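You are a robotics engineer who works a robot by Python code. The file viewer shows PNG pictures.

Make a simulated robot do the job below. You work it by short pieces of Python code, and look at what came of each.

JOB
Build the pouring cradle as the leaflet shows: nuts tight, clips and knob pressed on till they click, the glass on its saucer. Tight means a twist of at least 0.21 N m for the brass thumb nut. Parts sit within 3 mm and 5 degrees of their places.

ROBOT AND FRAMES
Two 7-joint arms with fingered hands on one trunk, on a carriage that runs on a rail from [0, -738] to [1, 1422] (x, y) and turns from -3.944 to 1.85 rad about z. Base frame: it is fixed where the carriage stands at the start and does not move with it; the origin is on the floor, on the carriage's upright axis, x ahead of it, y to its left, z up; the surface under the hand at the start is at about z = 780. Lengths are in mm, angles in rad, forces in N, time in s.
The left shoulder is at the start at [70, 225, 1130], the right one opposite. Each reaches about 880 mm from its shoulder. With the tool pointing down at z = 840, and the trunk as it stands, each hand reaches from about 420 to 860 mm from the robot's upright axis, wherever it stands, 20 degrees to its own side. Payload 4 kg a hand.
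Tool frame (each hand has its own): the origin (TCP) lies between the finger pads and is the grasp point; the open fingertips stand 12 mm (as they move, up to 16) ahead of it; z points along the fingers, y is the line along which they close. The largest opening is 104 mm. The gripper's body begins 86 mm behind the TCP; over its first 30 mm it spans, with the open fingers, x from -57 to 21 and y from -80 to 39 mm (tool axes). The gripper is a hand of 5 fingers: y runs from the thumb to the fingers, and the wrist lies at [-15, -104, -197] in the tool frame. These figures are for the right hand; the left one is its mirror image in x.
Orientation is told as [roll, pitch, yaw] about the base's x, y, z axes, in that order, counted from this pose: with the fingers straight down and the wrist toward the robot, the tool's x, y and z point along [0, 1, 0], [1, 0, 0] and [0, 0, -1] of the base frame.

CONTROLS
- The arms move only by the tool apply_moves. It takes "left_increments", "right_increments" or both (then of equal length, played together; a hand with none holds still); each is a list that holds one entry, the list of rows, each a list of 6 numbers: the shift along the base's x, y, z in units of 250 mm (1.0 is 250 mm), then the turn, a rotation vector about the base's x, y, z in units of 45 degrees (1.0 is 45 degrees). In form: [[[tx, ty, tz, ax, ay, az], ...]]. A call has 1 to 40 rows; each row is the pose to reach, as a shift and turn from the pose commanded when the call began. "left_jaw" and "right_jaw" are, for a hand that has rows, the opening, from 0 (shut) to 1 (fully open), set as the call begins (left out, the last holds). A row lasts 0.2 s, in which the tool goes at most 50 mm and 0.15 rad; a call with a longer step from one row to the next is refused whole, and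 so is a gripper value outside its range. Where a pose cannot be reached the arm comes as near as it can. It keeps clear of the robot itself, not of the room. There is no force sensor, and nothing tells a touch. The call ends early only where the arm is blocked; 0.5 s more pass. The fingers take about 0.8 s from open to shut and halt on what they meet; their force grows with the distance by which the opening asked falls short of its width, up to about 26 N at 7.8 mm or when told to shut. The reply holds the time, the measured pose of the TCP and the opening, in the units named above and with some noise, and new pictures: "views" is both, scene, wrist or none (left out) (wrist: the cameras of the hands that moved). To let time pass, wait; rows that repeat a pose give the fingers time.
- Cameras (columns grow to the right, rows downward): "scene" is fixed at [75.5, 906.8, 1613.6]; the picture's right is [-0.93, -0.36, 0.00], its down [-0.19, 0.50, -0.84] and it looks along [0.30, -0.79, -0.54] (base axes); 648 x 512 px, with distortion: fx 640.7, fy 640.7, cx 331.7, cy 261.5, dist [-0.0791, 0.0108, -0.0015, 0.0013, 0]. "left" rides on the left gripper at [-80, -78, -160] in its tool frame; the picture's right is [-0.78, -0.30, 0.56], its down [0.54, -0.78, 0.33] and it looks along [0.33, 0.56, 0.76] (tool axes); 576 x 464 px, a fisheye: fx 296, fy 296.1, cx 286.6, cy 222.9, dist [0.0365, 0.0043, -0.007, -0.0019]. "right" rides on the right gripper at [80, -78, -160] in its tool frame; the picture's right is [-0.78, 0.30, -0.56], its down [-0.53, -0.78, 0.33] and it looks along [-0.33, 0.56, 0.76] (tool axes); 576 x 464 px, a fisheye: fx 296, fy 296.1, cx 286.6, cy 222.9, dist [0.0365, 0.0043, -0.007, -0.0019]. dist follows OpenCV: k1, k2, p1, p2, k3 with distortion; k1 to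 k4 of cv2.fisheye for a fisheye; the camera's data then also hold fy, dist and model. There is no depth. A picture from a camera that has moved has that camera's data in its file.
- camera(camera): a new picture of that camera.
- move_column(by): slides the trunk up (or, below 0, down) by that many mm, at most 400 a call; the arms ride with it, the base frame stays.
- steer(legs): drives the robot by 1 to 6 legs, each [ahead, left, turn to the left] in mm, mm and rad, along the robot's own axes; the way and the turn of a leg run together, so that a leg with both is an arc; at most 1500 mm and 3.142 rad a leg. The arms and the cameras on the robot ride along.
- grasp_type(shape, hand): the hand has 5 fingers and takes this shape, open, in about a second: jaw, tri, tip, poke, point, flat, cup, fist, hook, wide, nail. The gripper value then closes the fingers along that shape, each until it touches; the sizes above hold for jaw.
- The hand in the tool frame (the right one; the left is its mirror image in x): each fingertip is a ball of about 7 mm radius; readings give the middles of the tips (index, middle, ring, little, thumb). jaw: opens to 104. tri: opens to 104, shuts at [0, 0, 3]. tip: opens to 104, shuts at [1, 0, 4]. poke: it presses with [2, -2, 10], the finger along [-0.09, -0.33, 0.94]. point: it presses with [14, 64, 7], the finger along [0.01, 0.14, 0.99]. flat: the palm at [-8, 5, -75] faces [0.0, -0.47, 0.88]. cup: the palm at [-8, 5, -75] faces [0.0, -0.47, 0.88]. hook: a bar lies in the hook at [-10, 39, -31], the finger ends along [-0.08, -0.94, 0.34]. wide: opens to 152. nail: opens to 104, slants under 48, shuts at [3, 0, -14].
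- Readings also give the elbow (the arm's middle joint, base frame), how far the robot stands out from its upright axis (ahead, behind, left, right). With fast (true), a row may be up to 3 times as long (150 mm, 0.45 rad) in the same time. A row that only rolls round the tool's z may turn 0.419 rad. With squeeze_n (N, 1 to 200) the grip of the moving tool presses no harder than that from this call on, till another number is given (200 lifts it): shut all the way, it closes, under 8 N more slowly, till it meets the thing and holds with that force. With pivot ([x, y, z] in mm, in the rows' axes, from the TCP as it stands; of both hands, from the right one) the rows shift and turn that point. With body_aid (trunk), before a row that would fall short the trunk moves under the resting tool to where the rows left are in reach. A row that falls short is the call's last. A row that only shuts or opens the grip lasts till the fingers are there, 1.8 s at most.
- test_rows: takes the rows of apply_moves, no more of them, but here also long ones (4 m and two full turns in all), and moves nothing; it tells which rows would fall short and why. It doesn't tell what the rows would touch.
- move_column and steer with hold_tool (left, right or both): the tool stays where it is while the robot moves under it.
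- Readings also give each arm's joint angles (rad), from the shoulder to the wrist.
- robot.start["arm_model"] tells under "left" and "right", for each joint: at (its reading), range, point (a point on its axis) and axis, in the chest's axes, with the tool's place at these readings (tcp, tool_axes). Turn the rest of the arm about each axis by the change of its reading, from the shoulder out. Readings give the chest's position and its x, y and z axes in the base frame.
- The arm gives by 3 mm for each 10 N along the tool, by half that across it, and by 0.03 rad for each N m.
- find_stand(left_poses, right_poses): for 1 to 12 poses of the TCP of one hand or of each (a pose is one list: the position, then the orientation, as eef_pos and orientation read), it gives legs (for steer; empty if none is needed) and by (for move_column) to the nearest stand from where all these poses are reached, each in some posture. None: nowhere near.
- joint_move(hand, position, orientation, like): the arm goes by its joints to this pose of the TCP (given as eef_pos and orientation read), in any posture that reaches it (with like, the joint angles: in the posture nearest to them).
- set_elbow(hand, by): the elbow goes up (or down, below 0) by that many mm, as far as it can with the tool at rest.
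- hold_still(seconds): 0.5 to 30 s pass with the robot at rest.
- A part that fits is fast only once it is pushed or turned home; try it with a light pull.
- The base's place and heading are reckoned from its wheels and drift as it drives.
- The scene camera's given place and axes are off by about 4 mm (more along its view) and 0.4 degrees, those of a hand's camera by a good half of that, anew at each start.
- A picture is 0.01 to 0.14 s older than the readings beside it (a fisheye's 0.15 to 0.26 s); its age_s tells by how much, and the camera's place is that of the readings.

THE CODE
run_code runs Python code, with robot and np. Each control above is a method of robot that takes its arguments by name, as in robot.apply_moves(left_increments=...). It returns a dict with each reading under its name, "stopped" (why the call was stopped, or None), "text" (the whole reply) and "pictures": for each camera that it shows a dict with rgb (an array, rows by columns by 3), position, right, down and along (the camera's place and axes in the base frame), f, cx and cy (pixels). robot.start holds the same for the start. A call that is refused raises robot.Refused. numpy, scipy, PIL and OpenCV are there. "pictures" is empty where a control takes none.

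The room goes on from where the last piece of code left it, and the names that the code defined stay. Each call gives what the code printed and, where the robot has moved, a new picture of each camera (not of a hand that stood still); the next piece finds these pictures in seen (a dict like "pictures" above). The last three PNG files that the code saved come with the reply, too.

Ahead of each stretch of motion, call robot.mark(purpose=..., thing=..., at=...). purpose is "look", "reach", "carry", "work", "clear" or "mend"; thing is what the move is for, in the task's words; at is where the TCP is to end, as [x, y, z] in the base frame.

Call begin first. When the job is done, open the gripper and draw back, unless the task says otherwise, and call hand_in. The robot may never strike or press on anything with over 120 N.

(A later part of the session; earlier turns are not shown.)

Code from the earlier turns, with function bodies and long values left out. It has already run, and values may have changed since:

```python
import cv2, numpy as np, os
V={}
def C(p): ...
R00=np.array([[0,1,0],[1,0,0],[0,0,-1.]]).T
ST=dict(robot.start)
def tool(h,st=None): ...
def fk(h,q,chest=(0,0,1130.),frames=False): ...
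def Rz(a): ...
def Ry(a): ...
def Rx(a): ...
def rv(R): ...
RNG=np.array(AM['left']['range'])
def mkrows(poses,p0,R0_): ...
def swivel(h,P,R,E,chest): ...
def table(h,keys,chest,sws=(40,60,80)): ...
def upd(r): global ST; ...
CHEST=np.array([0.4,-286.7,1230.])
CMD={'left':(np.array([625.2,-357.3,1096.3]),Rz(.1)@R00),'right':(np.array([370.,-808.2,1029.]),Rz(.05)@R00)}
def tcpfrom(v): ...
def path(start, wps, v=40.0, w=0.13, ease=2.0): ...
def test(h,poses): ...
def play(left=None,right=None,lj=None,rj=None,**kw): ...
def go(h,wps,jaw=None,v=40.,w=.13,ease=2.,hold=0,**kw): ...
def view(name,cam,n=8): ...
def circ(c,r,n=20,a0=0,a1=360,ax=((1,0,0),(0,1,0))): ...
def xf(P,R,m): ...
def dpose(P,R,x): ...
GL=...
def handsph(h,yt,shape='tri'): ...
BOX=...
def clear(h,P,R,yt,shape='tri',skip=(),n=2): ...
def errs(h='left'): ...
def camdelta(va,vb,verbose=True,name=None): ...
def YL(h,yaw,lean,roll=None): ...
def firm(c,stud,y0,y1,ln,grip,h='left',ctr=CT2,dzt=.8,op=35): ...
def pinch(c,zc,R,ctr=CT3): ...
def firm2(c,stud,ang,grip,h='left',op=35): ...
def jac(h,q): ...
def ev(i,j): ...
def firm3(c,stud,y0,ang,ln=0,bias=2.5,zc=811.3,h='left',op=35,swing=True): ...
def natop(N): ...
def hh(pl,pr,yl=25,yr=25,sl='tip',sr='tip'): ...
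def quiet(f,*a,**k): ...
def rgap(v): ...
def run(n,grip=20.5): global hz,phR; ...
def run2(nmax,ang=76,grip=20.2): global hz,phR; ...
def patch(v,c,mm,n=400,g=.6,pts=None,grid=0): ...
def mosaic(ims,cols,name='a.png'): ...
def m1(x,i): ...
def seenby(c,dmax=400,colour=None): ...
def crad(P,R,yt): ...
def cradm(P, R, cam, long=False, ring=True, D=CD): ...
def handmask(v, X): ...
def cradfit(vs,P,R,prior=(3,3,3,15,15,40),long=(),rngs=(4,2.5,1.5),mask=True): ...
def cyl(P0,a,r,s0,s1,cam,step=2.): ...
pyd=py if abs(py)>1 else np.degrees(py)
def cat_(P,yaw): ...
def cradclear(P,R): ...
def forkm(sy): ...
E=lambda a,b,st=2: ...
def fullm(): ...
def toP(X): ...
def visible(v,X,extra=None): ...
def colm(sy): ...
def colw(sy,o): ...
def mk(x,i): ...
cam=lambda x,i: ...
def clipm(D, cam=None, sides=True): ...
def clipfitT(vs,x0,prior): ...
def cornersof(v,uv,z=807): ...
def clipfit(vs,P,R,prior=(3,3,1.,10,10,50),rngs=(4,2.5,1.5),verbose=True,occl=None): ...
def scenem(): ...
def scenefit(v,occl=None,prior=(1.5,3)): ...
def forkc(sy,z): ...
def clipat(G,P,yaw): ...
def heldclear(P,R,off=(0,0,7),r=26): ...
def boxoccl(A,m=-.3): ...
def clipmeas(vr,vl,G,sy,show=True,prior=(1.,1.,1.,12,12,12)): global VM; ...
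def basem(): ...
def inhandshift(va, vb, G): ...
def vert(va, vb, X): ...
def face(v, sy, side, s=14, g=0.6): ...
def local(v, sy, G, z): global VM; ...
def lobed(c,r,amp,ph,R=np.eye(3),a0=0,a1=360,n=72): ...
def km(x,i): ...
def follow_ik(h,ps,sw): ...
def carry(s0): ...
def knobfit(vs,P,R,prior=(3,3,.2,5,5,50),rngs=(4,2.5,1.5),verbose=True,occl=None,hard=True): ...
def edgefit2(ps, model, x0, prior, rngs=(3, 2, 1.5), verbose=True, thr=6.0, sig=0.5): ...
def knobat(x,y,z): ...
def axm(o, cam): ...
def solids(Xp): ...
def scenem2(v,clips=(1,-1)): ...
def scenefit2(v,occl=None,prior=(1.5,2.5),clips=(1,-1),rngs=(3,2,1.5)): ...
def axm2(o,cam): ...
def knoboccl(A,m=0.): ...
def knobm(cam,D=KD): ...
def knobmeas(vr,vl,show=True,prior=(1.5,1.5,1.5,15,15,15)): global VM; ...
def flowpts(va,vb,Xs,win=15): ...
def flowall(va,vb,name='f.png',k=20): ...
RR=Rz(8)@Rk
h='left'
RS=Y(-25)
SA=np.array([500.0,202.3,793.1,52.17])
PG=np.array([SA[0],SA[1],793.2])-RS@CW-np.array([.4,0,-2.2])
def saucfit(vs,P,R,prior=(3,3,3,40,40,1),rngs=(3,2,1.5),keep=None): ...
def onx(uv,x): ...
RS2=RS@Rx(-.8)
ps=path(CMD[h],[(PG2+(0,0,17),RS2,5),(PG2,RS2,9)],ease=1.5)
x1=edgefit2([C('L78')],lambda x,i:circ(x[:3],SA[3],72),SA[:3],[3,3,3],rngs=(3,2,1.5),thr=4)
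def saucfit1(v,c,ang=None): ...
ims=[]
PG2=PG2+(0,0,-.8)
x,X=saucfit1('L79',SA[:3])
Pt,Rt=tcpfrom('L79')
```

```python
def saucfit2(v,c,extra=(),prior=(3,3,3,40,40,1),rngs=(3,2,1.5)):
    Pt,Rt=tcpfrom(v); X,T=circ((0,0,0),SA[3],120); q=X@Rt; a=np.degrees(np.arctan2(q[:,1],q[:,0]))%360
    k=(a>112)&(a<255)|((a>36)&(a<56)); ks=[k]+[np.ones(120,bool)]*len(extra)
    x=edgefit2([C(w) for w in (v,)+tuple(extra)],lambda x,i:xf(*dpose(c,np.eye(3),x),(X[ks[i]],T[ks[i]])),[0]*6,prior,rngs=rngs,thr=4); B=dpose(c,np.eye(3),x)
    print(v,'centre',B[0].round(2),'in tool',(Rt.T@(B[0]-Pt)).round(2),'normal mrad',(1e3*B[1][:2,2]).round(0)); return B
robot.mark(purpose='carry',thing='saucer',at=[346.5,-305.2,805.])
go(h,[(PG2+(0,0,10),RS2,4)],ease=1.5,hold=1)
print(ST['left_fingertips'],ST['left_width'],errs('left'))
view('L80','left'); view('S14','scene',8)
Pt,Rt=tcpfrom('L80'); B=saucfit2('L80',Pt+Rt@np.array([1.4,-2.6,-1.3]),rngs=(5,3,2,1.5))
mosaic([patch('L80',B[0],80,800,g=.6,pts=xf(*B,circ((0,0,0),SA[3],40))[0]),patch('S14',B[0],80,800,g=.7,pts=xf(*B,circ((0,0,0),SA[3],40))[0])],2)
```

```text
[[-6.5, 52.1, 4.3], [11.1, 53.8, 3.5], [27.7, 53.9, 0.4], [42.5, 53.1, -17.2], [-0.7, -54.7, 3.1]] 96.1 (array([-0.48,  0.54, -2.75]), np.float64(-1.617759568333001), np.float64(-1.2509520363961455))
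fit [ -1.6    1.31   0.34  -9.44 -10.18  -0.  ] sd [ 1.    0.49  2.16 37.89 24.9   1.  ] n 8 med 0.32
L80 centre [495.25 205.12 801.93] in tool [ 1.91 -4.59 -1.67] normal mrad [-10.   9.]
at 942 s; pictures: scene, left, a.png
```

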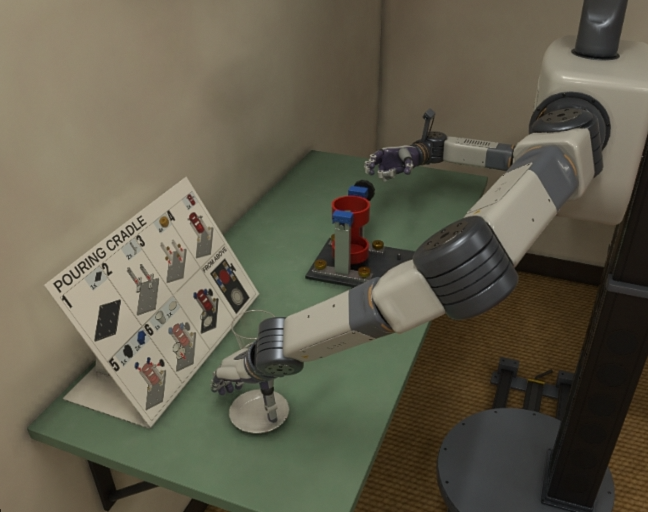

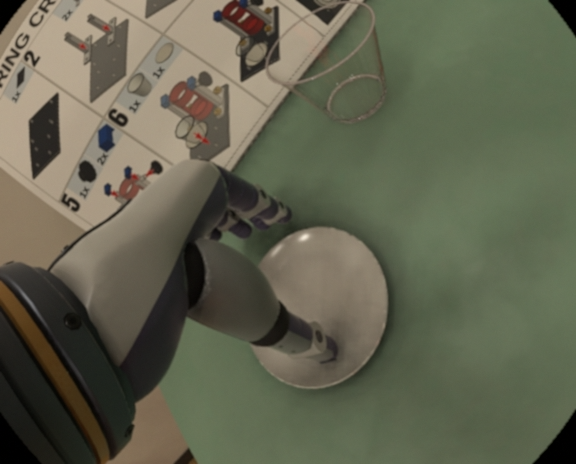

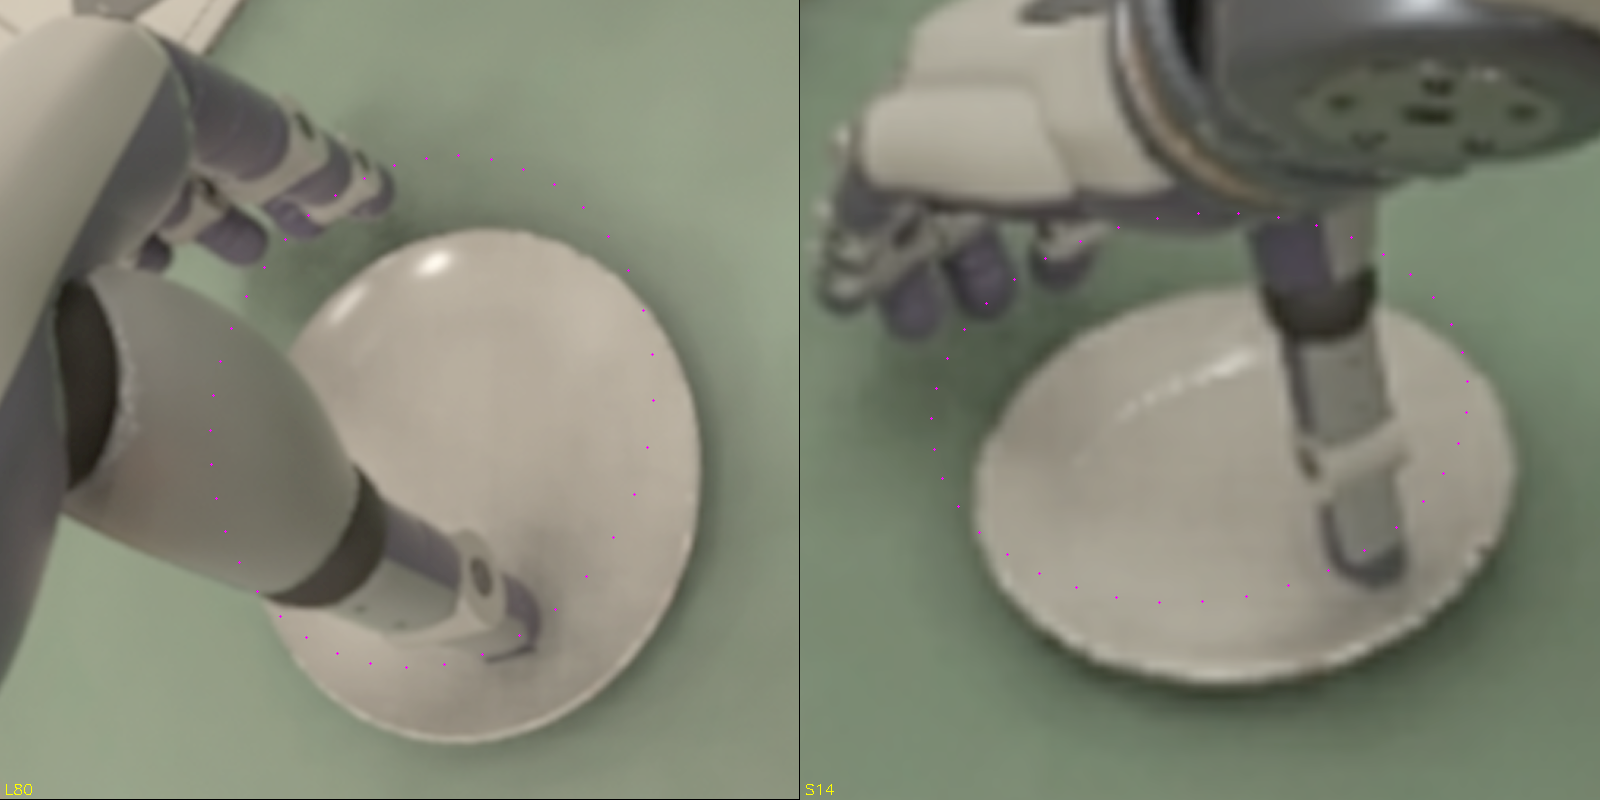

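```python
x=edgefit2([C('S14')],lambda x,i:circ(x[:3],SA[3],72),[483,214,793.1],[10,10,.1],rngs=(6,4,2,1.5),thr=4)
x=edgefit2([C('S14'),C('L80')],lambda x,i:circ(x[:3],SA[3],72),x,[3,3,.3],rngs=(3,2,1.5),thr=4)
SA[:2]=x[:2]; print(SA)
print(YL('left',0,30,0),YL('right',0,30,0))
CB=np.array([-.0,-.5,3.5])
def two(c,yaw,half,zb,lean=30,opn=None):
    out={}
    for hh_,sg in (('left',1),('right',-1)):
        R=Rz(yaw)@R00@Ry(lean*sg*LS); b=np.array([c[0],c[1],zb])+Rz(yaw)@np.array([0,sg*half,0])
        out[hh_]=(b-R@CB,R)
    return out
for LS in (1,-1):
    t=two((0,0),0,52,0); print(LS,t['left'][1][:,2],t['right'][1][:,2])
```

```text
fit [482.41 212.97 793.1 ] sd [0.18 0.21 0.1 ] n 70 med 0.07
fit [481.72 212.78 793.35] sd [0.08 0.07 0.13] n 131 med 0.21
[481.72 212.78 793.1   52.17]
[[ 0.    1.    0.  ]
 [ 0.87  0.    0.5 ]
 [ 0.5   0.   -0.87]] [[ 0.    1.    0.  ]
 [ 0.87  0.   -0.5 ]
 [-0.5   0.   -0.87]]
1 [ 0.    0.5  -0.87] [ 0.   -0.5  -0.87]
-1 [ 0.   -0.5  -0.87] [ 0.    0.5  -0.87]
at 942 s; pictures: none, as the robot has not moved
```

```python
LS=-1
DST=np.array([346.5,-305.2])
def tab2(c,yaw,zb,chest,lean=30,sws=(35,60,85,105)):
    t=two(c,yaw,50,zb,lean)
    for hh_ in ('left','right'): table(hh_,[(hh_,*t[hh_])],chest,sws)
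for ch in ((0.4,-286.7,1229.3),(0.4,-286.7,1150),(0.4,-100,1229.3)):
    print('chest',ch)
    for yw in (0,-20,20):
        print(' pick yaw',yw); tab2(SA[:2],yw,788.5,ch)
    print(' place'); tab2(DST,pyd,800,ch); tab2(DST,pyd,835,ch)
print(RNG)
```

```text
chest (0.4, -286.7, 1229.3)
 pick yaw 0
   left  |  0.2  0.7  0.4  1.0  1.3 -1.3 -0.6 z988 m0.7 |  0.1  0.9  0.1  1.0  1.7 -1.1 -0.6 z1026 m0.9 |  0.2  1.1 -0.3  1.0  2.1 -0.9 -0.7 z1074 m0.7 |  0.4  1.2 -0.9  1.0  2.5 -0.8 -0.9 z1119 m0.3
  right  | --------------------------------------------- | --------------------------------------------- | --------------------------------------------- | ---------------------------------------------
 pick yaw -20
   left  |  0.6  0.8  0.1  0.4  1.3 -1.5 -1.1 z1049 m0.4 |  0.7  0.9 -0.4  0.4  1.8 -1.4 -1.1 z1065 m0.4 |  0.7  1.0 -0.8  0.4  2.2 -1.3 -1.1 z1083 m0.4 |  0.9  1.0 -1.3  0.4  2.6 -1.3 -1.2 z1100 m0.3
  right  | --------------------------------------------- | --------------------------------------------- | --------------------------------------------- | ---------------------------------------------
 pick yaw 20
   left  | -0.0  0.6  0.6  1.3  1.2 -1.1 -0.2 z951 m0.9 | -0.2  0.8  0.4  1.3  1.4 -0.9 -0.1 z1000 m1.0 | -0.3  1.1  0.0  1.3  1.8 -0.6 -0.2 z1072 m0.9 | -0.2  1.3 -0.2  1.3  2.2 -0.4 -0.4 z1123 m0.6
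  right  | --------------------------------------------- | --------------------------------------------- | --------------------------------------------- | ---------------------------------------------
 place
   left  | -0.1  0.6 -0.9  2.2 -0.1 -1.0  1.4 z944 m0.3 |  0.4  0.8 -1.4  2.2 -0.2 -1.1  1.8 z994 m0.3 |  1.0  0.7 -2.0  2.2 -0.2 -1.1  2.3 z1068 m0.3 |  1.2  0.6 -2.3  2.2 -0.2 -1.2  2.6 z1120 m0.2
  right  | -0.2  0.6 -0.6  2.2  0.2 -0.9  1.0 z948 m0.3 |  0.1  0.9 -1.0  2.2  0.0 -0.8  1.5 z1000 m0.3 |  0.7  0.9 -1.7  2.2 -0.1 -0.9  2.0 z1066 m0.3 |  1.2  0.8 -2.2  2.2 -0.3 -0.9  2.4 z1126 m0.3
   left  | -0.0  0.6 -0.9  2.3 -0.1 -1.1  1.4 z947 m0.2 |  0.4  0.8 -1.4  2.3 -0.1 -1.1  1.8 z1004 m0.2 |  1.0  0.8 -2.0  2.3 -0.1 -1.2  2.2 z1078 m0.2 |  1.3  0.6 -2.3  2.3 -0.1 -1.2  2.6 z1145 m0.2
  right  | -0.2  0.6 -0.5  2.3  0.3 -1.0  0.9 z944 m0.2 |  0.2  0.9 -1.0  2.3  0.1 -0.9  1.5 z1008 m0.2 |  0.8  1.0 -1.7  2.3 -0.1 -0.9  2.0 z1083 m0.2 |  1.3  0.8 -2.3  2.3 -0.2 -1.0  2.4 z1150 m0.2
chest (0.4, -286.7, 1150)
 pick yaw 0
   left  |  0.2  0.8  0.5  1.2  1.3 -1.4 -0.4 z918 m0.6 |  0.0  1.0  0.2  1.2  1.7 -1.2 -0.4 z973 m0.8 |  0.0  1.2 -0.1  1.2  2.1 -0.9 -0.5 z1036 m0.8 |  0.3  1.4 -0.7  1.2  2.5 -0.8 -0.7 z1085 m0.4
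  right  | --------------------------------------------- | --------------------------------------------- | --------------------------------------------- | ---------------------------------------------
 pick yaw -20
   left  |  0.5  0.9  0.2  0.8  1.4 -1.6 -0.8 z966 m0.4 |  0.5  1.0 -0.2  0.8  1.8 -1.4 -0.8 z998 m0.6 |  0.7  1.2 -0.7  0.8  2.2 -1.3 -0.9 z1039 m0.7 |  1.0  1.2 -1.4  0.8  2.6 -1.2 -1.0 z1077 m0.3
  right  | --------------------------------------------- | --------------------------------------------- | --------------------------------------------- | ---------------------------------------------
 pick yaw 20
   left  | -0.1  0.7  0.6  1.5  1.2 -1.3 -0.0 z888 m0.8 | -0.3  0.9  0.5  1.5  1.4 -1.0  0.0 z948 m0.9 | -0.5  1.2  0.3  1.5  1.7 -0.7  0.0 z1025 m0.7 | -0.8  1.4  0.3  1.5  2.1 -0.4 -0.1 z1096 m0.4
  right  | --------------------------------------------- | --------------------------------------------- | --------------------------------------------- | ---------------------------------------------
 place
   left  |  0.0  0.6 -0.9  2.5  0.0 -1.3  1.3 z863 m0.1 |  0.5  0.8 -1.3  2.5 -0.0 -1.3  1.8 z928 m0.1 |  1.1  0.8 -1.9  2.5 -0.0 -1.3  2.2 z1024 m0.1 |  1.4  0.6 -2.3  2.5 -0.0 -1.3  2.6 z1091 m0.1
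  right  | -0.2  0.6 -0.5  2.5  0.3 -1.2  1.0 z864 m0.1 |  0.2  0.9 -0.9  2.5  0.2 -1.1  1.4 z930 m0.1 |  0.9  1.0 -1.7  2.5  0.1 -1.0  1.9 z1026 m0.1 |  1.4  0.9 -2.2  2.5 -0.1 -1.0  2.3 z1093 m0.1
   left  | --------------------------------------------- | --------------------------------------------- | --------------------------------------------- | ---------------------------------------------
  right  | --------------------------------------------- | --------------------------------------------- | --------------------------------------------- | ---------------------------------------------
chest (0.4, -100, 1229.3)
 pick yaw 0
   left  | -0.1  0.5  0.3  1.6  1.1 -1.2 -0.2 z931 m0.8 | -0.1  0.8  0.0  1.6  1.3 -0.9 -0.0 z988 m0.9 | -0.0  1.1 -0.4  1.6  1.6 -0.5  0.0 z1070 m0.9 |  0.3  1.3 -0.9  1.6  1.9 -0.3 -0.1 z1128 m0.9
  right  |  0.6 -0.2 -1.3  1.3 -0.0 -1.0  1.6 z960 m0.2 |  0.9 -0.1 -1.6  1.3  0.1 -1.0  1.9 z1008 m0.3 |  1.1 -0.2 -1.9  1.3  0.3 -0.9  2.2 z1069 m0.2 |  1.3 -0.3 -2.2  1.3  0.4 -0.8  2.5 z1125 m0.1
 pick yaw -20
   left  |  0.2  0.6  0.2  1.4  1.3 -1.4 -0.5 z948 m0.6 |  0.2  0.8 -0.2  1.4  1.6 -1.1 -0.5 z1006 m0.9 |  0.3  1.1 -0.7  1.4  2.0 -0.8 -0.5 z1072 m0.9 |  0.7  1.2 -1.3  1.4  2.4 -0.6 -0.7 z1123 m0.5
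  right  |  0.6 -0.3 -1.4  1.2 -0.2 -1.3  2.0 z963 m0.1 |  0.8 -0.3 -1.7  1.2  0.0 -1.3  2.3 z1009 m0.1 |  1.1 -0.3 -1.9  1.2  0.3 -1.3  2.5 z1068 m0.1 | ---------------------------------------------
 pick yaw 20
   left  | -0.2  0.4  0.3  1.9  0.8 -1.0  0.3 z922 m0.7 | -0.3  0.7  0.1  1.9  0.9 -0.7  0.6 z980 m0.7 | -0.3  1.1 -0.2  1.9  0.7 -0.5  1.0 z1065 m0.7 | -0.0  1.3 -0.7  1.9  0.4 -0.3  1.6 z1125 m0.7
  right  |  0.7 -0.2 -1.1  1.1  0.4 -0.8  1.0 z969 m0.2 |  0.9 -0.1 -1.5  1.1  0.5 -0.7  1.3 z1018 m0.3 |  1.1 -0.1 -1.8  1.1  0.6 -0.5  1.7 z1075 m0.3 |  1.3 -0.2 -2.1  1.1  0.6 -0.5  2.0 z1119 m0.2
 place
   left  |  0.5  0.2 -1.5  1.9 -0.2 -1.3  1.8 z926 m0.6 |  0.8  0.2 -1.8  1.9 -0.1 -1.4  2.2 z988 m0.6 |  1.1  0.0 -2.1  1.9  0.1 -1.4  2.5 z1067 m0.4 |  1.3 -0.1 -2.3  1.9  0.2 -1.3  2.8 z1139 m0.2
  right  | -0.5  0.3  0.4  2.1  1.0 -1.2 -0.1 z931 m0.4 | -0.6  0.6  0.2  2.1  1.0 -0.8  0.1 z988 m0.4 | -0.6  1.0 -0.1  2.1  0.9 -0.5  0.5 z1071 m0.4 | -0.5  1.3 -0.3  2.1  0.6 -0.3  1.1 z1129 m0.4
   left  |  0.5  0.2 -1.4  2.0 -0.2 -1.4  1.8 z929 m0.5 |  0.8  0.2 -1.7  2.0 -0.0 -1.5  2.1 z995 m0.5 |  1.1  0.1 -2.0  2.0  0.2 -1.4  2.5 z1081 m0.5 |  1.4 -0.1 -2.2  2.0  0.3 -1.4  2.8 z1159 m0.2
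  right  | -0.5  0.3  0.4  2.2  1.0 -1.2  0.0 z935 m0.3 | -0.6  0.7  0.2  2.2  1.0 -0.9  0.2 z999 m0.3 | -0.7  1.0  0.1  2.2  1.0 -0.6  0.5 z1081 m0.3 | -0.7  1.3 -0.1  2.2  0.6 -0.3  1.1 z1155 m0.3
[[-1.15  2.97]
 [-0.4   2.57]
 [-2.57  2.57]
 [ 0.03  2.51]
 [-2.86  2.86]
 [-2.01  2.01]
 [-3.    3.  ]]
at 942 s; pictures: none, as the robot has not moved
```

```python
BOX['knob']=(np.array([0,-103,923.4]),np.array([27,16,27.]))
print(BOX['ring'],BOX['axle'],BOX['table'])
ch=(0.4,-40,1229.3)
for c,zb in ((SA[:2],788.5),((430,0),830),((365,-150),835),(DST,835),(DST,800)):
    print(c); tab2(c,0,zb,ch,sws=(35,50,65,85))
T0=two(SA[:2],0,75,860); RL,RRt=T0['left'][1],T0['right'][1]
pl=path(CMD['left'],[(CMD['left'][0]+(0,0,35),RS2,15),(T0['left'][0]+(0,0,5),RL,30)],ease=2)
pr=path(CMD['right'],[((405,-470,985),Rx(-20)@Rz(-5)@RR,40),((385,-320,990),Rx(-45)@Rz(-9)@RR,45),((415,-190,950),RRt,45),((460,-125,890),RRt,40)],ease=2)
print(len(pl),len(pr),test('left',pl),test('right',pr))
print([clear('right',*p,30,'tri',n=1) for p in pr])
print(hh(pl,pr,55,30,'tri','tri'))
print([np.round(1e3*rv(b[1]@a[1].T)) for a,b in zip(pr[:-1],pr[1:])])
```

```text
((0, 0, 904), (43, 43, 40)) ((0, -88, 924), (9, 16, 9)) ((0, 0, 681), (2000, 2000, 100))
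[481.72 212.78]
   left  | -0.1  0.5  0.2  1.7  1.0 -1.1  0.0 z927 m0.8 | -0.1  0.7  0.0  1.7  1.1 -0.9  0.1 z961 m0.8 | -0.1  0.9 -0.2  1.7  1.2 -0.7  0.2 z1004 m0.8 |  0.0  1.1 -0.5  1.7  1.3 -0.5  0.4 z1061 m0.8
  right  |  0.5 -0.0 -1.2  1.5 -0.0 -1.0  1.5 z942 m0.4 |  0.7  0.0 -1.4  1.5  0.1 -1.0  1.7 z973 m0.4 |  0.9  0.1 -1.6  1.5  0.2 -1.0  1.9 z1011 m0.5 |  1.1  0.0 -1.9  1.5  0.3 -0.9  2.2 z1072 m0.4
(430, 0)
   left  | -0.1  0.5 -0.4  2.2  0.4 -1.0  0.8 z925 m0.4 |  0.1  0.7 -0.6  2.2  0.4 -1.0  1.1 z961 m0.4 |  0.3  0.9 -0.9  2.2  0.3 -0.9  1.4 z1005 m0.4 |  0.8  1.0 -1.5  2.2  0.2 -0.8  1.8 z1078 m0.4
  right  |  0.2  0.5 -0.8  2.1  0.2 -1.1  1.2 z928 m0.4 |  0.4  0.6 -1.0  2.1  0.2 -1.0  1.4 z965 m0.4 |  0.6  0.7 -1.3  2.1  0.2 -1.0  1.7 z1011 m0.4 |  1.0  0.7 -1.8  2.1  0.1 -1.0  2.1 z1086 m0.4
(365, -150)
   left  |  0.3  0.4 -1.2  2.2 -0.1 -1.2  1.5 z928 m0.3 |  0.5  0.5 -1.4  2.2 -0.0 -1.2  1.7 z965 m0.3 |  0.8  0.5 -1.7  2.2 -0.0 -1.3  2.0 z1011 m0.3 |  1.1  0.4 -2.0  2.2  0.0 -1.2  2.3 z1085 m0.3
  right  | -0.4  0.5 -0.1  2.3  0.6 -1.0  0.5 z943 m0.2 | -0.4  0.7 -0.2  2.3  0.5 -0.9  0.8 z977 m0.2 | -0.3  0.9 -0.4  2.3  0.4 -0.8  1.0 z1020 m0.2 |  0.1  1.2 -0.9  2.3  0.2 -0.7  1.5 z1088 m0.2
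[ 346.5 -305.2]
   left  |  0.5  0.0 -1.5  1.8 -0.1 -1.4  1.8 z936 m0.4 |  0.7  0.0 -1.6  1.8 -0.0 -1.4  1.9 z965 m0.4 |  0.9  0.0 -1.8  1.8  0.1 -1.4  2.1 z1011 m0.4 |  1.2 -0.1 -2.0  1.8  0.2 -1.3  2.5 z1085 m0.3
  right  | -0.5  0.3  0.6  2.1  1.1 -1.3 -0.1 z932 m0.4 | -0.6  0.5  0.5  2.1  1.2 -1.1  0.0 z970 m0.4 | -0.7  0.7  0.4  2.1  1.2 -0.9  0.1 z1018 m0.4 | -0.8  0.9  0.3  2.1  1.3 -0.6  0.2 z1082 m0.3
[ 346.5 -305.2]
   left  |  0.5  0.0 -1.5  1.8 -0.2 -1.3  1.8 z932 m0.4 |  0.7  0.0 -1.6  1.8 -0.1 -1.3  2.0 z960 m0.4 |  0.9  0.0 -1.8  1.8  0.0 -1.3  2.2 z1002 m0.4 |  1.1 -0.1 -2.1  1.8  0.2 -1.3  2.5 z1071 m0.3
  right  | -0.5  0.3  0.5  2.1  1.1 -1.2 -0.2 z928 m0.5 | -0.6  0.4  0.4  2.1  1.2 -1.0 -0.1 z962 m0.5 | -0.7  0.7  0.3  2.1  1.2 -0.8  0.0 z1005 m0.5 | -0.7  0.9  0.2  2.1  1.3 -0.6  0.2 z1064 m0.4
10 14 every row is in reach every row is in reach
['72.1:knob/idx', '62.6:knob/idx', '56.7:knob/mid', '50.8:knob/mid', '43.0:knob/mid', '44.9:knob/curl', '42.4:ring/mid', '34.2:ring/mid', '18.4:ring/mid', '11.3:ring/curl', '2.8:clipL/curl', '-9.5:clipL/curl', '-4.8:clipL/palm', '1.3:clipL/palm']
[640, 628, 613, 599, 583, 565, 548, 534, 515, 483, 446, 414, 393, 385]
[array([-90.,  -4., -22.]), array([-123.,   -5.,  -30.]), array([-124.,   -8.,  -26.]), array([-125.,  -10.,  -20.]), array([-126.,  -11.,  -17.]), array([-119.,  -11.,  -16.]), array([-100.,  -10.,  -12.]), array([-84., -10.,  -8.]), array([-74.,  -9.,  -7.]), array([-40.,  -5.,  -4.]), array([-6., -1., -1.]), array([0., 0., 0.]), array([-0.,  0., -0.])]
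at 942 s; pictures: scene
```

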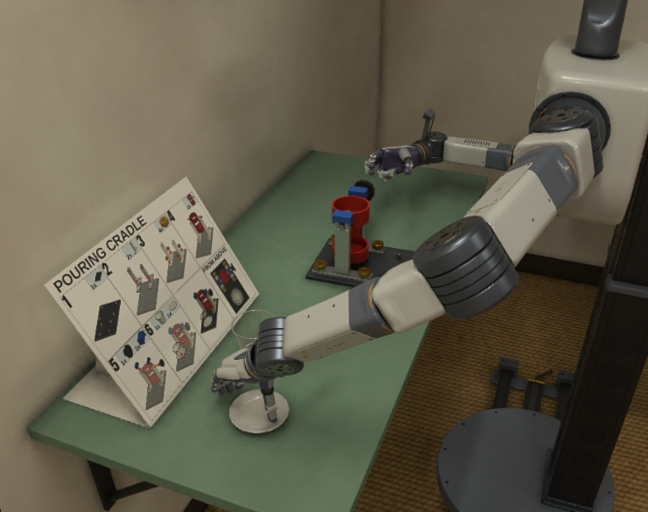

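```python
def glassclear(h,P,R,yt,shape='tip',G=None):
    G=GL if G is None else G
    X,r,nm=handsph(h,yt,shape); Xw=X@R.T+P; rho=np.hypot(Xw[:,0]-G[0],Xw[:,1]-G[1]); z=Xw[:,2]
    t=np.linspace(0,1,20); d=np.min(np.hypot(rho[:,None]-(27.5+t*17.3),z[:,None]-(G[2]-68+68*t)),1)-r; i=d.argmin(); return round(d[i],1),nm[i]
for yw in (0,-10,-20,-25):
    for half in (50,68):
        t=two(SA[:2],yw,half,788.5); print(yw,half,glassclear('right',*t['right'],24),clear('right',*t['right'],24,'tip',n=1),clear('left',*t['left'],24,'tip',n=1),hh([t['left']],[t['right']],24,24))
tab2(SA[:2],-20,788.5,ch,sws=(35,50,65,85))
YS=-20
T0=two(SA[:2],YS,75,860); RL,RRt=T0['left'][1],T0['right'][1]
pl=path(CMD['left'],[(CMD['left'][0]+(0,0,35),RS2,15),(T0['left'][0]+(0,0,5),RL,30)],ease=2)
pr=path(CMD['right'],[((400,-470,985),Rz(-10)@Rx(-20)@RR,40),((370,-320,990),Rz(-22)@Rx(-45)@RR,45),((385,-190,950),RRt,45),((415,-120,900),RRt,40)],ease=2)
print(len(pl),len(pr),test('left',pl),test('right',pr))
print([clear('right',*p,30,'tri',n=1) for p in pr]); print(clear('right',*pr[-1],60,'tri',n=2))
print([glassclear('right',pr[-1][0]+(0,d,0),RRt,60) for d in range(0,260,40)])
X,r,nm=handsph('left',60,'tri'); Xw=X@RL.T+pl[-1][0]; print(Xw.max(0),Xw.min(0))
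print(hh([pl[-1]],[(pr[-1][0]+(0,250,0),RRt)],60,60))
```

```text
0 50 (np.float64(1.3), 'palm') 0.9:table/thumb 0.9:table/thumb [82]
0 68 (np.float64(-1.2), 'palm') 0.9:table/thumb 0.9:table/thumb [118]
-10 50 (np.float64(23.1), 'palm') 0.9:table/thumb 0.9:table/thumb [82]
-10 68 (np.float64(22.8), 'palm') 0.9:table/thumb 0.9:table/thumb [118]
-20 50 (np.float64(44.6), 'palm') 0.9:table/thumb 0.9:table/thumb [82]
-20 68 (np.float64(43.5), 'idx') 0.9:table/thumb 0.9:table/thumb [118]
-25 50 (np.float64(53.6), 'curl') 0.9:table/thumb 0.9:table/thumb [82]
-25 68 (np.float64(51.1), 'idx') 0.9:table/thumb 0.9:table/thumb [118]
   left  |  0.1  0.5  0.1  1.5  1.2 -1.3 -0.4 z939 m0.7 |  0.1  0.7 -0.1  1.5  1.4 -1.1 -0.3 z971 m0.9 |  0.2  0.9 -0.3  1.5  1.6 -0.9 -0.3 z1010 m1.0 |  0.4  1.0 -0.7  1.5  1.8 -0.7 -0.3 z1064 m1.0
  right  |  0.5 -0.1 -1.3  1.4 -0.2 -1.3  1.9 z942 m0.3 |  0.7 -0.1 -1.5  1.4 -0.1 -1.3  2.1 z972 m0.3 |  0.9 -0.1 -1.7  1.4  0.1 -1.3  2.3 z1010 m0.3 |  1.1 -0.1 -2.0  1.4  0.3 -1.3  2.6 z1071 m0.3
9 15 every row is in reach right hand would fall short: row 7, 8, 9, 10, 11, 12 (row 7: joint 4 at its end (1 is at the shoulder); short by 19.0 mm and 0.052 rad; another posture of the arm reaches the last pose; with body_aid the robot looks for a place from which the rows are in reach)
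['72.8:knob/idx', '64.7:knob/idx', '60.1:knob/mid', '59.1:knob/mid', '55.3:knob/mid', '51.9:knob/mid', '58.7:knob/mid', '53.9:ring/mid', '49.7:ring/mid', '39.8:ring/mid', '33.8:ring/mid', '38.1:clipL/mid', '35.9:clipL/mid', '46.5:clipL/curl', '47.8:clipL/curl']
45.1:clipL/mid 50.5:colL/mid
[(np.float64(173.7), 'idx'), (np.float64(139.7), 'idx'), (np.float64(108.7), 'idx'), (np.float64(83.0), 'idx'), (np.float64(65.7), 'idx'), (np.float64(60.0), 'idx'), (np.float64(66.3), 'idx')]
[ 577.49  425.07 1055.02] [433.65 255.19 860.41]
[163]
at 942 s; pictures: scene
```

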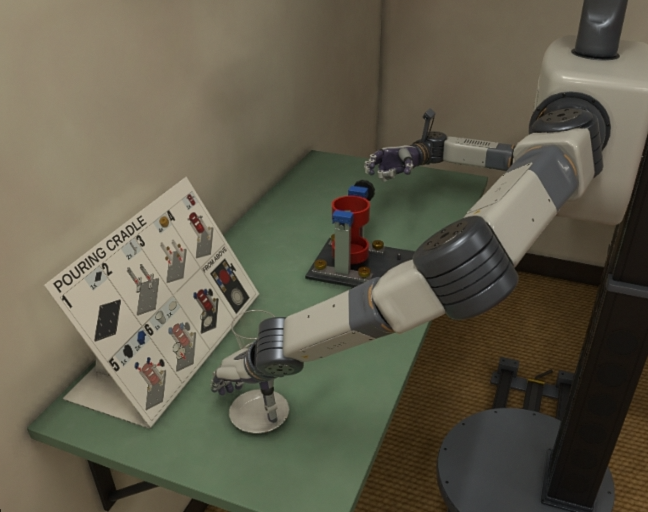

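```python
YS=-13
T0=two(SA[:2],YS,75,860); RL,RRt=T0['left'][1],T0['right'][1]
pl=path(CMD['left'],[(CMD['left'][0]+(0,0,35),RS2,15),(T0['left'][0]+(0,0,5),RL,30)],ease=2)
pr=path(CMD['right'],[((390,-490,925),Rz(-8)@Rx(-15)@RR,40),((368,-340,895),Rz(-18)@Rx(-45)@RR,45),((380,-195,888),RRt,45),((420,-120,885),RRt,40)],ease=2)
print(len(pl),len(pr),test('left',pl),test('right',pr))
print([clear('right',*p,30,'tri',n=1) for p in pr]); print(clear('right',*pr[-1],60,'tri',n=2),clear('right',*pr[-1],60,'tip',n=2))
print([glassclear('right',pr[-1][0]+(0,d,0),RRt,25) for d in range(0,260,40)])
print(hh([pl[-1]],[(pr[-1][0]+(0,250,0),RRt)],60,60))
print(robot.test_rows(left_increments=mkrows(pl+[pl[-1]]*(len(pr)-len(pl)),*CMD['left']),right_increments=mkrows(pr,*CMD['right']))['text'][:400])
```

```text
9 14 every row is in reach every row is in reach
['73.7:knob/idx', '68.8:knob/idx', '69.1:knob/idx', '63.9:knob/idx', '54.2:knob/idx', '48.5:knob/mid', '46.6:ring/idx', '37.2:ring/mid', '28.9:ring/mid', '23.5:ring/mid', '25.3:ring/mid', '32.5:ring/palm', '37.0:clipL/curl', '34.8:clipL/palm']
34.8:clipL/palm 41.2:colL/palm 34.8:clipL/palm 41.2:colL/palm
[(np.float64(170.3), 'idx'), (np.float64(138.6), 'idx'), (np.float64(110.7), 'idx'), (np.float64(88.9), 'idx'), (np.float64(76.1), 'idx'), (np.float64(74.9), 'idx'), (np.float64(82.3), 'curl')]
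[156]
every row is in reach
left fingertips at the last pose, as now bent (base frame): [[548.0, 268.0, 866.0], [552.0, 283.0, 858.0], [557.0, 299.0, 853.0], [561.0, 320.0, 861.0], [446.0, 298.0, 865.0]]
right fingertips at the last pose, as now bent (base frame): [[464.0, -120.0, 886.0], [461.0, -134.0, 877.0], [402.0, -167.0, 921.0], [399.0, -179.0, 920.0], [378.0, -108.0, 882.0]]
at 942 s; pictures: scene
```

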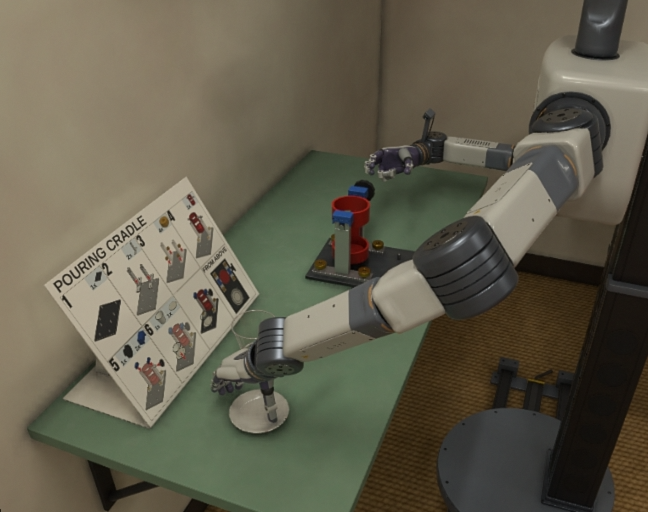

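```python
pr=path(CMD['right'],[((388,-490,925),Rz(-8)@Rx(-15)@RR,40),((364,-340,895),Rz(-18)@Rx(-45)@RR,45),((374,-195,888),RRt,45),((420,-118,885),RRt,40)],ease=2)
print(test('right',pr))
robot.mark(purpose='mend',thing='saucer',at=list(pl[-1][0]))
upd(robot.grasp_type(shape='tip',hand='right'))
play(left=pl,right=pr,rj=33/102)
upd(robot.grasp_type(shape='tip',hand='left'))
for hh_ in ('left','right'): print(ST[hh_+'_fingertips'],ST[hh_+'_elbow'],ST[hh_+'_joint angles'],errs(hh_))
view('L81','left'); view('R87','right'); view('S15','scene',8)
print(ST['robot x, y, heading'],ST['chest position'])
```

```text
every row is in reach
[[-1.3, 58.2, 2.6], [9.5, -3.0, -46.2], [25.8, -8.0, -50.2], [36.3, -9.5, -56.6], [0.5, -58.4, 2.4]] [185.8, 253.1, 1168.3] [1.107, 1.232, -1.665, 0.747, 2.787, -1.107, -1.031] (array([ 0.01, -0.35, -1.61]), np.float64(2.89519813687166), np.float64(2.028890413556991))
[[-0.4, 23.1, 4.1], [-9.2, -3.8, -46.2], [-25.1, -7.1, -54.9], [-36.0, -7.9, -62.1], [0.1, -25.1, 2.8]] [189.3, -472.3, 911.4] [0.323, -0.063, -1.086, 1.88, -0.286, -1.485, 1.492] (array([ 0.56, -0.12,  0.04]), np.float64(-3.107197199053797), np.float64(-0.8012715455856902))
[2.2, -284.6, 0.003] [0.8, -287.5, 1229.7]
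at 947 s; pictures: scene, right, left
```

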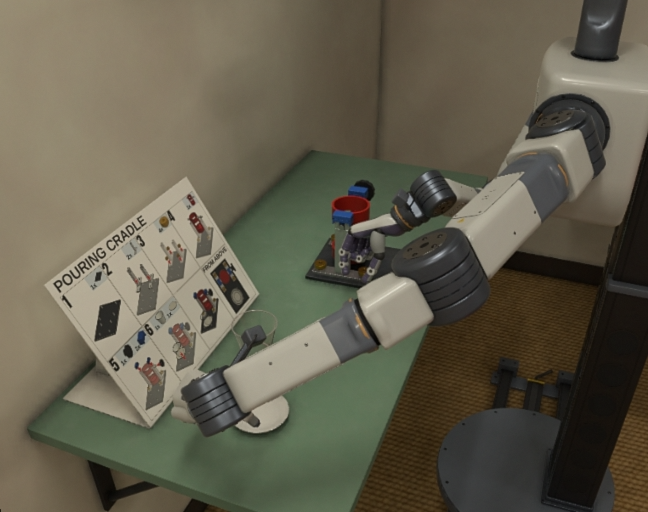

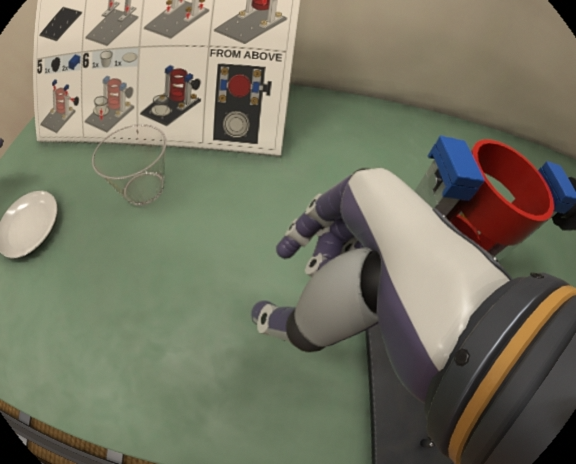

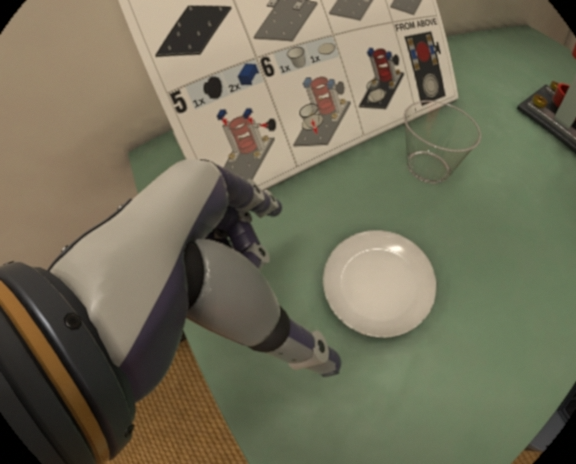

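```python
xa=edgefit2([C('L81'),C('R87')],lambda x,i:circ(x[:3],SA[3],72),SA[:3],[3,3,3],rngs=(3,2,1.5),thr=4)
before=(np.array(ST['robot x, y, heading']),np.array(ST['chest position']),tool('left'),tool('right'))
robot.mark(purpose='reach',thing='saucer',at=list(two(SA[:2],YS,60,788.5)['right'][0]))
r=upd(robot.steer(legs=[[0,250,0]],hold_tool='left'))
print(r['text'][:1300])
print(tool('left')[0]-before[2][0],tool('right')[0]-before[3][0],1e3*rv(tool('left')[1]@before[2][1].T),1e3*rv(tool('right')[1]@before[3][1].T))
```

```text
fit [482.01 212.88 793.14] sd [0.09 0.09 0.13] n 128 med 0.18
t: 952.4
left_eef_pos: [498.3, 284.6, 866.6]
left_orientation: [-0.52, -0.003, -0.224]
left_width: 99.1
left_shape: tip
left_fingertips: [[-1.1, 59.1, 2.1], [8.9, -3.8, -47.4], [25.1, -7.7, -54.9], [36.4, -7.8, -62.1], [0.5, -58.4, 2.4]]
left_joint angles: [1.265, 1.328, -1.82, 1.696, 2.227, -0.386, -0.293]
left_elbow: [162.1, 510.9, 1195.6]
right_eef_pos: [419.4, 129.7, 884.5]
right_orientation: [0.524, 0.0, -0.228]
right_width: 32.6
right_shape: tip
right_fingertips: [[-0.4, 23.1, 4.1], [-9.2, -3.8, -46.2], [-25.1, -7.1, -54.9], [-36.0, -7.9, -62.1], [0.1, -25.1, 2.8]]
right_joint angles: [0.323, -0.063, -1.086, 1.88, -0.286, -1.487, 1.492]
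right_elbow: [187.6, -225.8, 909.8]
trunk travel left (down, up): [-724.0, 216.0]
robot x, y, heading: [-0.9, -37.9, 0.002]
stands out: [566.0, 228.0, 1682.0, 919.0]
chest position: [-0.2, -39.3, 1229.5]
chest axes: [[1.0, 0.0022, 0.0], [-0.0022, 1.0, 0.0003], [0.0, -0.0003, 1.0]]
[-0.4 -1.9  0. ] [ -1.1 248.2  -0.7] [ 1.95 -0.44  0.01] [0. 0. 2.]
at 952 s; pictures: scene, right, left
```

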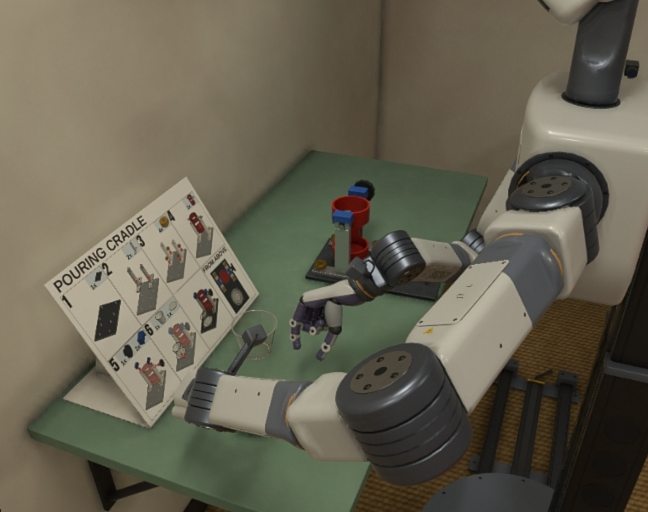

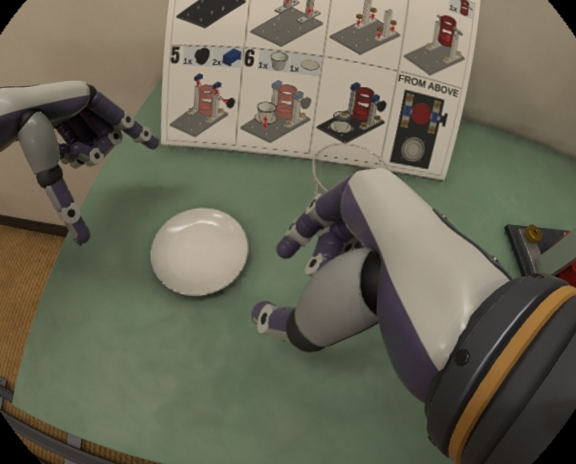

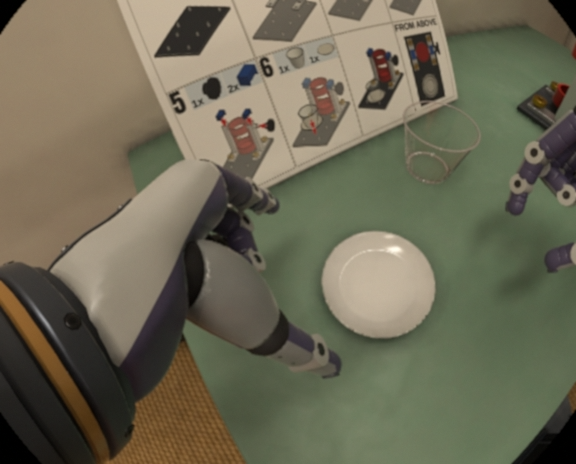

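```python
for k in V:
    if V[k]['cam']!='scene' and 'chest' not in V[k]: V[k]['chest']=np.array(CHEST,float)
CHEST=np.array(CHEST,float)+(-1.0,248.2,0)
CMD['right']=(CMD['right'][0]+(-1.0,248.2,0),CMD['right'][1])
for hh_ in ('left','right'): print(errs(hh_), tool(hh_)[0]-fk(hh_,ST[hh_+'_joint angles'],CHEST)[0], swivel(hh_,*CMD[hh_],np.array(ST[hh_+'_elbow']),CHEST))
view('L82','left'); view('R88','right')
for vs in (['L82'],['R88'],['L82','R88']):
    xb=edgefit2([C(v) for v in vs],lambda x,i:circ(x[:3],SA[3],72),xa,[3,3,3],rngs=(3,2,1.5),thr=4)
def twopath(c0,wps,v=15,w=.05,ease=2.5):
    # c=(x,y,zb,yaw,half); one shared, flowing path for both hands
    mk=lambda c:(np.array(c[:3],float),Rz(c[3]))
    ps=path(mk(c0),[mk(c[0])+(c[1],) for c in wps],v,w,ease); return ps
def hands(P,R,half):
    return two(P[:2],np.degrees(rv(R)[2]),half,P[2])
cp=twopath((*SA[:2],788.5,YS),[((*SA[:2],812,YS),8),((435,120,830,-10),25),((385,-40,835,-4),30),((350,-200,835,pyd),30),((*DST,832,pyd),20)])
print(len(cp))
L_=[hands(*p,49)['left'] for p in cp]; R_=[hands(*p,49)['right'] for p in cp]
print([glassclear('right',*p,24)[0] for p in R_]); print([glassclear('left',*p,24)[0] for p in L_])
print([clear('right',*p,24,'tip',skip=('table',),n=1) for p in R_[-12:]]); print([clear('left',*p,24,'tip',skip=('table',),n=1) for p in L_[-6:]])
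print(robot.test_rows(left_increments=mkrows(L_,*CMD['left']),right_increments=mkrows(R_,*CMD['right']))['text'][:300])
```

```text
(array([-0.39, -2.26, -1.36]), np.float64(2.898195630962014), np.float64(-0.15709834656630384)) [-1.56 -1.19 -0.15] 109.52753412786087
(array([ 0.47, -0.29, -0.43]), np.float64(-1.1071972258839782), np.float64(-1.7613998047288661)) [-0.13 -0.41 -0.13] 16.711519234418727
fit [481.92 212.63 793.87] sd [0.1  0.14 0.29] n 72 med 0.12
fit [481.66 211.75 792.93] sd [0.2  0.14 0.37] n 72 med 0.08
fit [482.   211.98 792.6 ] sd [0.09 0.07 0.16] n 144 med 0.19
26
[np.float64(29.8), np.float64(29.6), np.float64(29.5), np.float64(29.3), np.float64(30.8), np.float64(34.0), np.float64(38.9), np.float64(47.8), np.float64(60.0), np.float64(75.9), np.float64(95.0), np.float64(117.1), np.float64(141.0), np.float64(165.6), np.float64(190.6), np.float64(215.9), np.float64(241.8), np.float64(268.3), np.float64(293.8), np.float64(316.1), np.float64(335.0), np.float64(352.9), np.float64(371.0), np.float64(388.0), np.float64(398.8), np.float64(403.0)]
[np.float64(154.0), np.float64(152.8), np.float64(151.1), np.float64(145.3), np.float64(133.6), np.float64(117.5), np.float64(102.4), np.float64(89.1), np.float64(77.4), np.float64(68.5), np.float64(64.9), np.float64(67.4), np.float64(73.4), np.float64(81.0), np.float64(92.0), np.float64(107.3), np.float64(125.9), np.float64(146.7), np.float64(166.8), np.float64(183.9), np.float64(197.7), np.float64(210.8), np.float64(224.8), np.float64(238.5), np.float64(247.4), np.float64(250.9)]
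['48.2:nNL/curl', '33.5:nNL/curl', '33.6:nNL/curl', '32.7:gFL/curl', '31.9:gFL/idx', '21.0:gFL/idx', '22.5:gFL/idx', '32.8:gFR/curl', '29.8:gFR/idx', '21.4:gFR/idx', '20.9:gFR/idx', '21.1:gFR/idx']
['46.3:plate/idx', '36.7:plate/idx', '33.9:plate/thumb', '26.2:gFL/idx', '21.6:gFL/idx', '21.0:gFL/idx']
every row is in reach
left fingertips at the last pose, as now bent (base frame): [[402.0, -255.0, 833.0], [337.0, -225.0, 870.0], [332.0, -208.0, 869.0], [331.0, -195.0, 870.0], [284.0, -261.0, 832.0]]
right fingertips at the last pose, as now bent (base frame): [[374.0, -353.0, 832.0], [350.0, -38
at 952 s; pictures: scene
```

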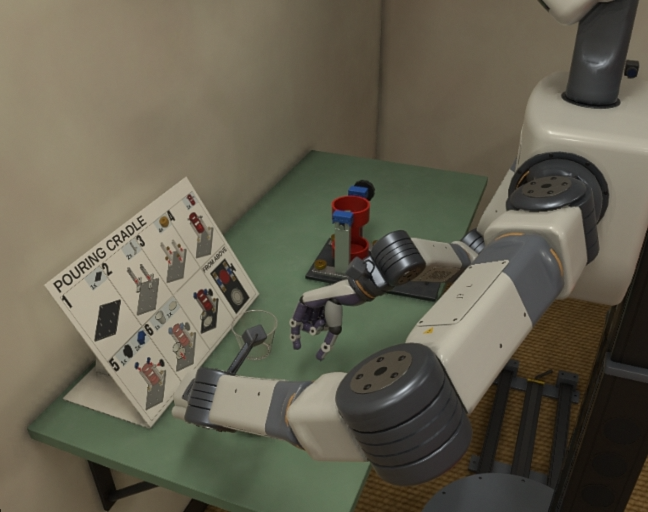

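```python
CMD['left']=(CMD['left'][0]+(-.4,-1.9,0),CMD['left'][1])
SA[:2]=(481.9,212.1)
r=upd(robot.set_elbow(hand='left',by=-175))
print(ST['left_elbow'],ST['left_joint angles'],errs('left'))
T1=two(SA[:2],YS,63,791); T2=two(SA[:2],YS,70,815)
pl=path(CMD['left'],[T2['left']+(22,),T1['left']+(12,)],ease=2); pr=path(CMD['right'],[T2['right']+(30,),T1['right']+(12,)],ease=2)
print(len(pl),len(pr),[glassclear('right',*p,24)[0] for p in pr])
n=max(len(pl),len(pr))+1
play(left=pl+[pl[-1]]*(n-len(pl)),right=pr+[pr[-1]]*(n-len(pr)),lj=33/102)
for hh_ in ('left','right'): print(ST[hh_+'_fingertips'],ST[hh_+'_elbow'],ST[hh_+'_joint angles'],errs(hh_))
view('L83','left'); view('R89','right')
def rimkeep(v,c,R=np.eye(3),n=120,m=3):
    X,T=xf(np.array(c[:3],float),R,circ((0,0,0),SA[3],n)); o=C(v)['position']; k=np.ones(n,bool)
    for hh_ in ('left','right'):
        s=V[v]['st']; Pt,Rt=tool(hh_,s); S,r,_=handsph(hh_,24,'tip'); S=S@Rt.T+Pt; sel=np.linalg.norm(S-o,axis=1)>r+30
        d=X-o; L=np.linalg.norm(d,axis=1); d=d/L[:,None]; t=(S[sel]-o)@d.T; dist=np.sqrt(np.maximum(((S[sel]-o)**2).sum(1)[:,None]-t*t,0))
        k&=~((dist<r[sel][:,None]+m)&(t<L+r[sel][:,None]+10)&(t>0)).any(0)
    return k
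def sfit(vs,c,R=np.eye(3),prior=(3,3,3,60,60,.1),rngs=(4,2.5,1.5)):
    m=circ((0,0,0),SA[3],120); ks=[rimkeep(v,c,R) for v in vs]; c=np.array(c[:3],float)
    x=edgefit2([C(v) for v in vs],lambda x,i:xf(*dpose(c,R,x),(m[0][ks[i]],m[1][ks[i]])),[0]*6,prior,rngs=rngs,thr=4); B=dpose(c,R,x)
    print(vs,'centre',B[0].round(2),'normal mrad',(1e3*B[1][:2,2]).round(0)); return B,[xf(*B,m)[0][k] for k in ks]
def balls(v,hh_):
    Pt,Rt=tcpfrom(v); T=np.array(V[v]['st'][hh_+'_fingertips'])[[0,4]]; return T@Rt.T+Pt
for v,hh_ in (('L83','left'),('R89','right')):
    B,_=sfit([v],SA,prior=(3,3,3,1,1,.1)); q=(balls(v,hh_)-B[0])@Rz(YS); print(hh_,'balls rel. rim centre',q.round(1).tolist())
B,pp=sfit(['L83','R89'],SA,prior=(3,3,3,1,1,.1))
mosaic([patch('L83',B[0],85,800,g=.6,pts=pp[0]),patch('R89',B[0],85,800,g=.6,pts=pp[1])],2)
```

```text
[102.9, 448.4, 1014.3] [0.063, 0.89, -0.077, 1.698, 1.438, -1.035, -0.031] (array([-0.72, -0.11, -1.65]), np.float64(3.8951971738640214), np.float64(1.1944987511932623))
7 7 [np.float64(76.5), np.float64(58.4), np.float64(37.9), np.float64(29.4), np.float64(28.2), np.float64(29.2), np.float64(29.5)]
[[0.2, 24.1, 4.7], [8.9, -3.8, -47.4], [24.8, -6.9, -53.9], [36.4, -7.8, -62.1], [-0.2, -24.0, 2.2]] [102.7, 424.3, 989.8] [0.049, 0.785, -0.145, 1.567, 1.405, -0.944, -0.171] (array([-0.14,  0.15, -1.55]), np.float64(3.8951971738640214), np.float64(1.0870884678846107))
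[[-0.4, 23.1, 4.1], [-9.2, -3.8, -46.2], [-25.1, -7.1, -54.9], [-36.0, -7.9, -62.1], [0.1, -25.1, 2.8]] [233.3, -237.8, 932.9] [0.483, -0.023, -1.225, 1.524, -0.197, -1.21, 1.738] (array([ 0.63, -0.22, -0.36]), np.float64(-1.1071972258839782), np.float64(-3.6832356557873256))
fit [ 0.72  1.62  0.52 -0.42 -0.64  0.  ] sd [0.06 0.08 0.14 0.96 0.96 0.1 ] n 118 med 0.15
['L83'] centre [482.62 213.72 793.62] normal mrad [-1.  0.]
left balls rel. rim centre [[24.6, 60.8, -5.0], [-23.5, 61.5, -2.8]]
fit [-0.37 -0.85 -0.28  0.06 -0.46  0.  ] sd [0.08 0.07 0.15 0.96 0.96 0.1 ] n 117 med 0.13
['R89'] centre [481.53 211.25 792.82] normal mrad [-0. -0.]
right balls rel. rim centre [[24.2, -62.0, -2.4], [-24.0, -62.2, -1.0]]
fit [ 0.77  0.08 -1.65 -1.19 -1.77  0.  ] sd [0.06 0.06 0.09 0.96 0.95 0.1 ] n 234 med 0.50
['L83', 'R89'] centre [482.67 212.18 791.45] normal mrad [-2.  1.]
at 957 s; pictures: scene, right, left, a.png
```

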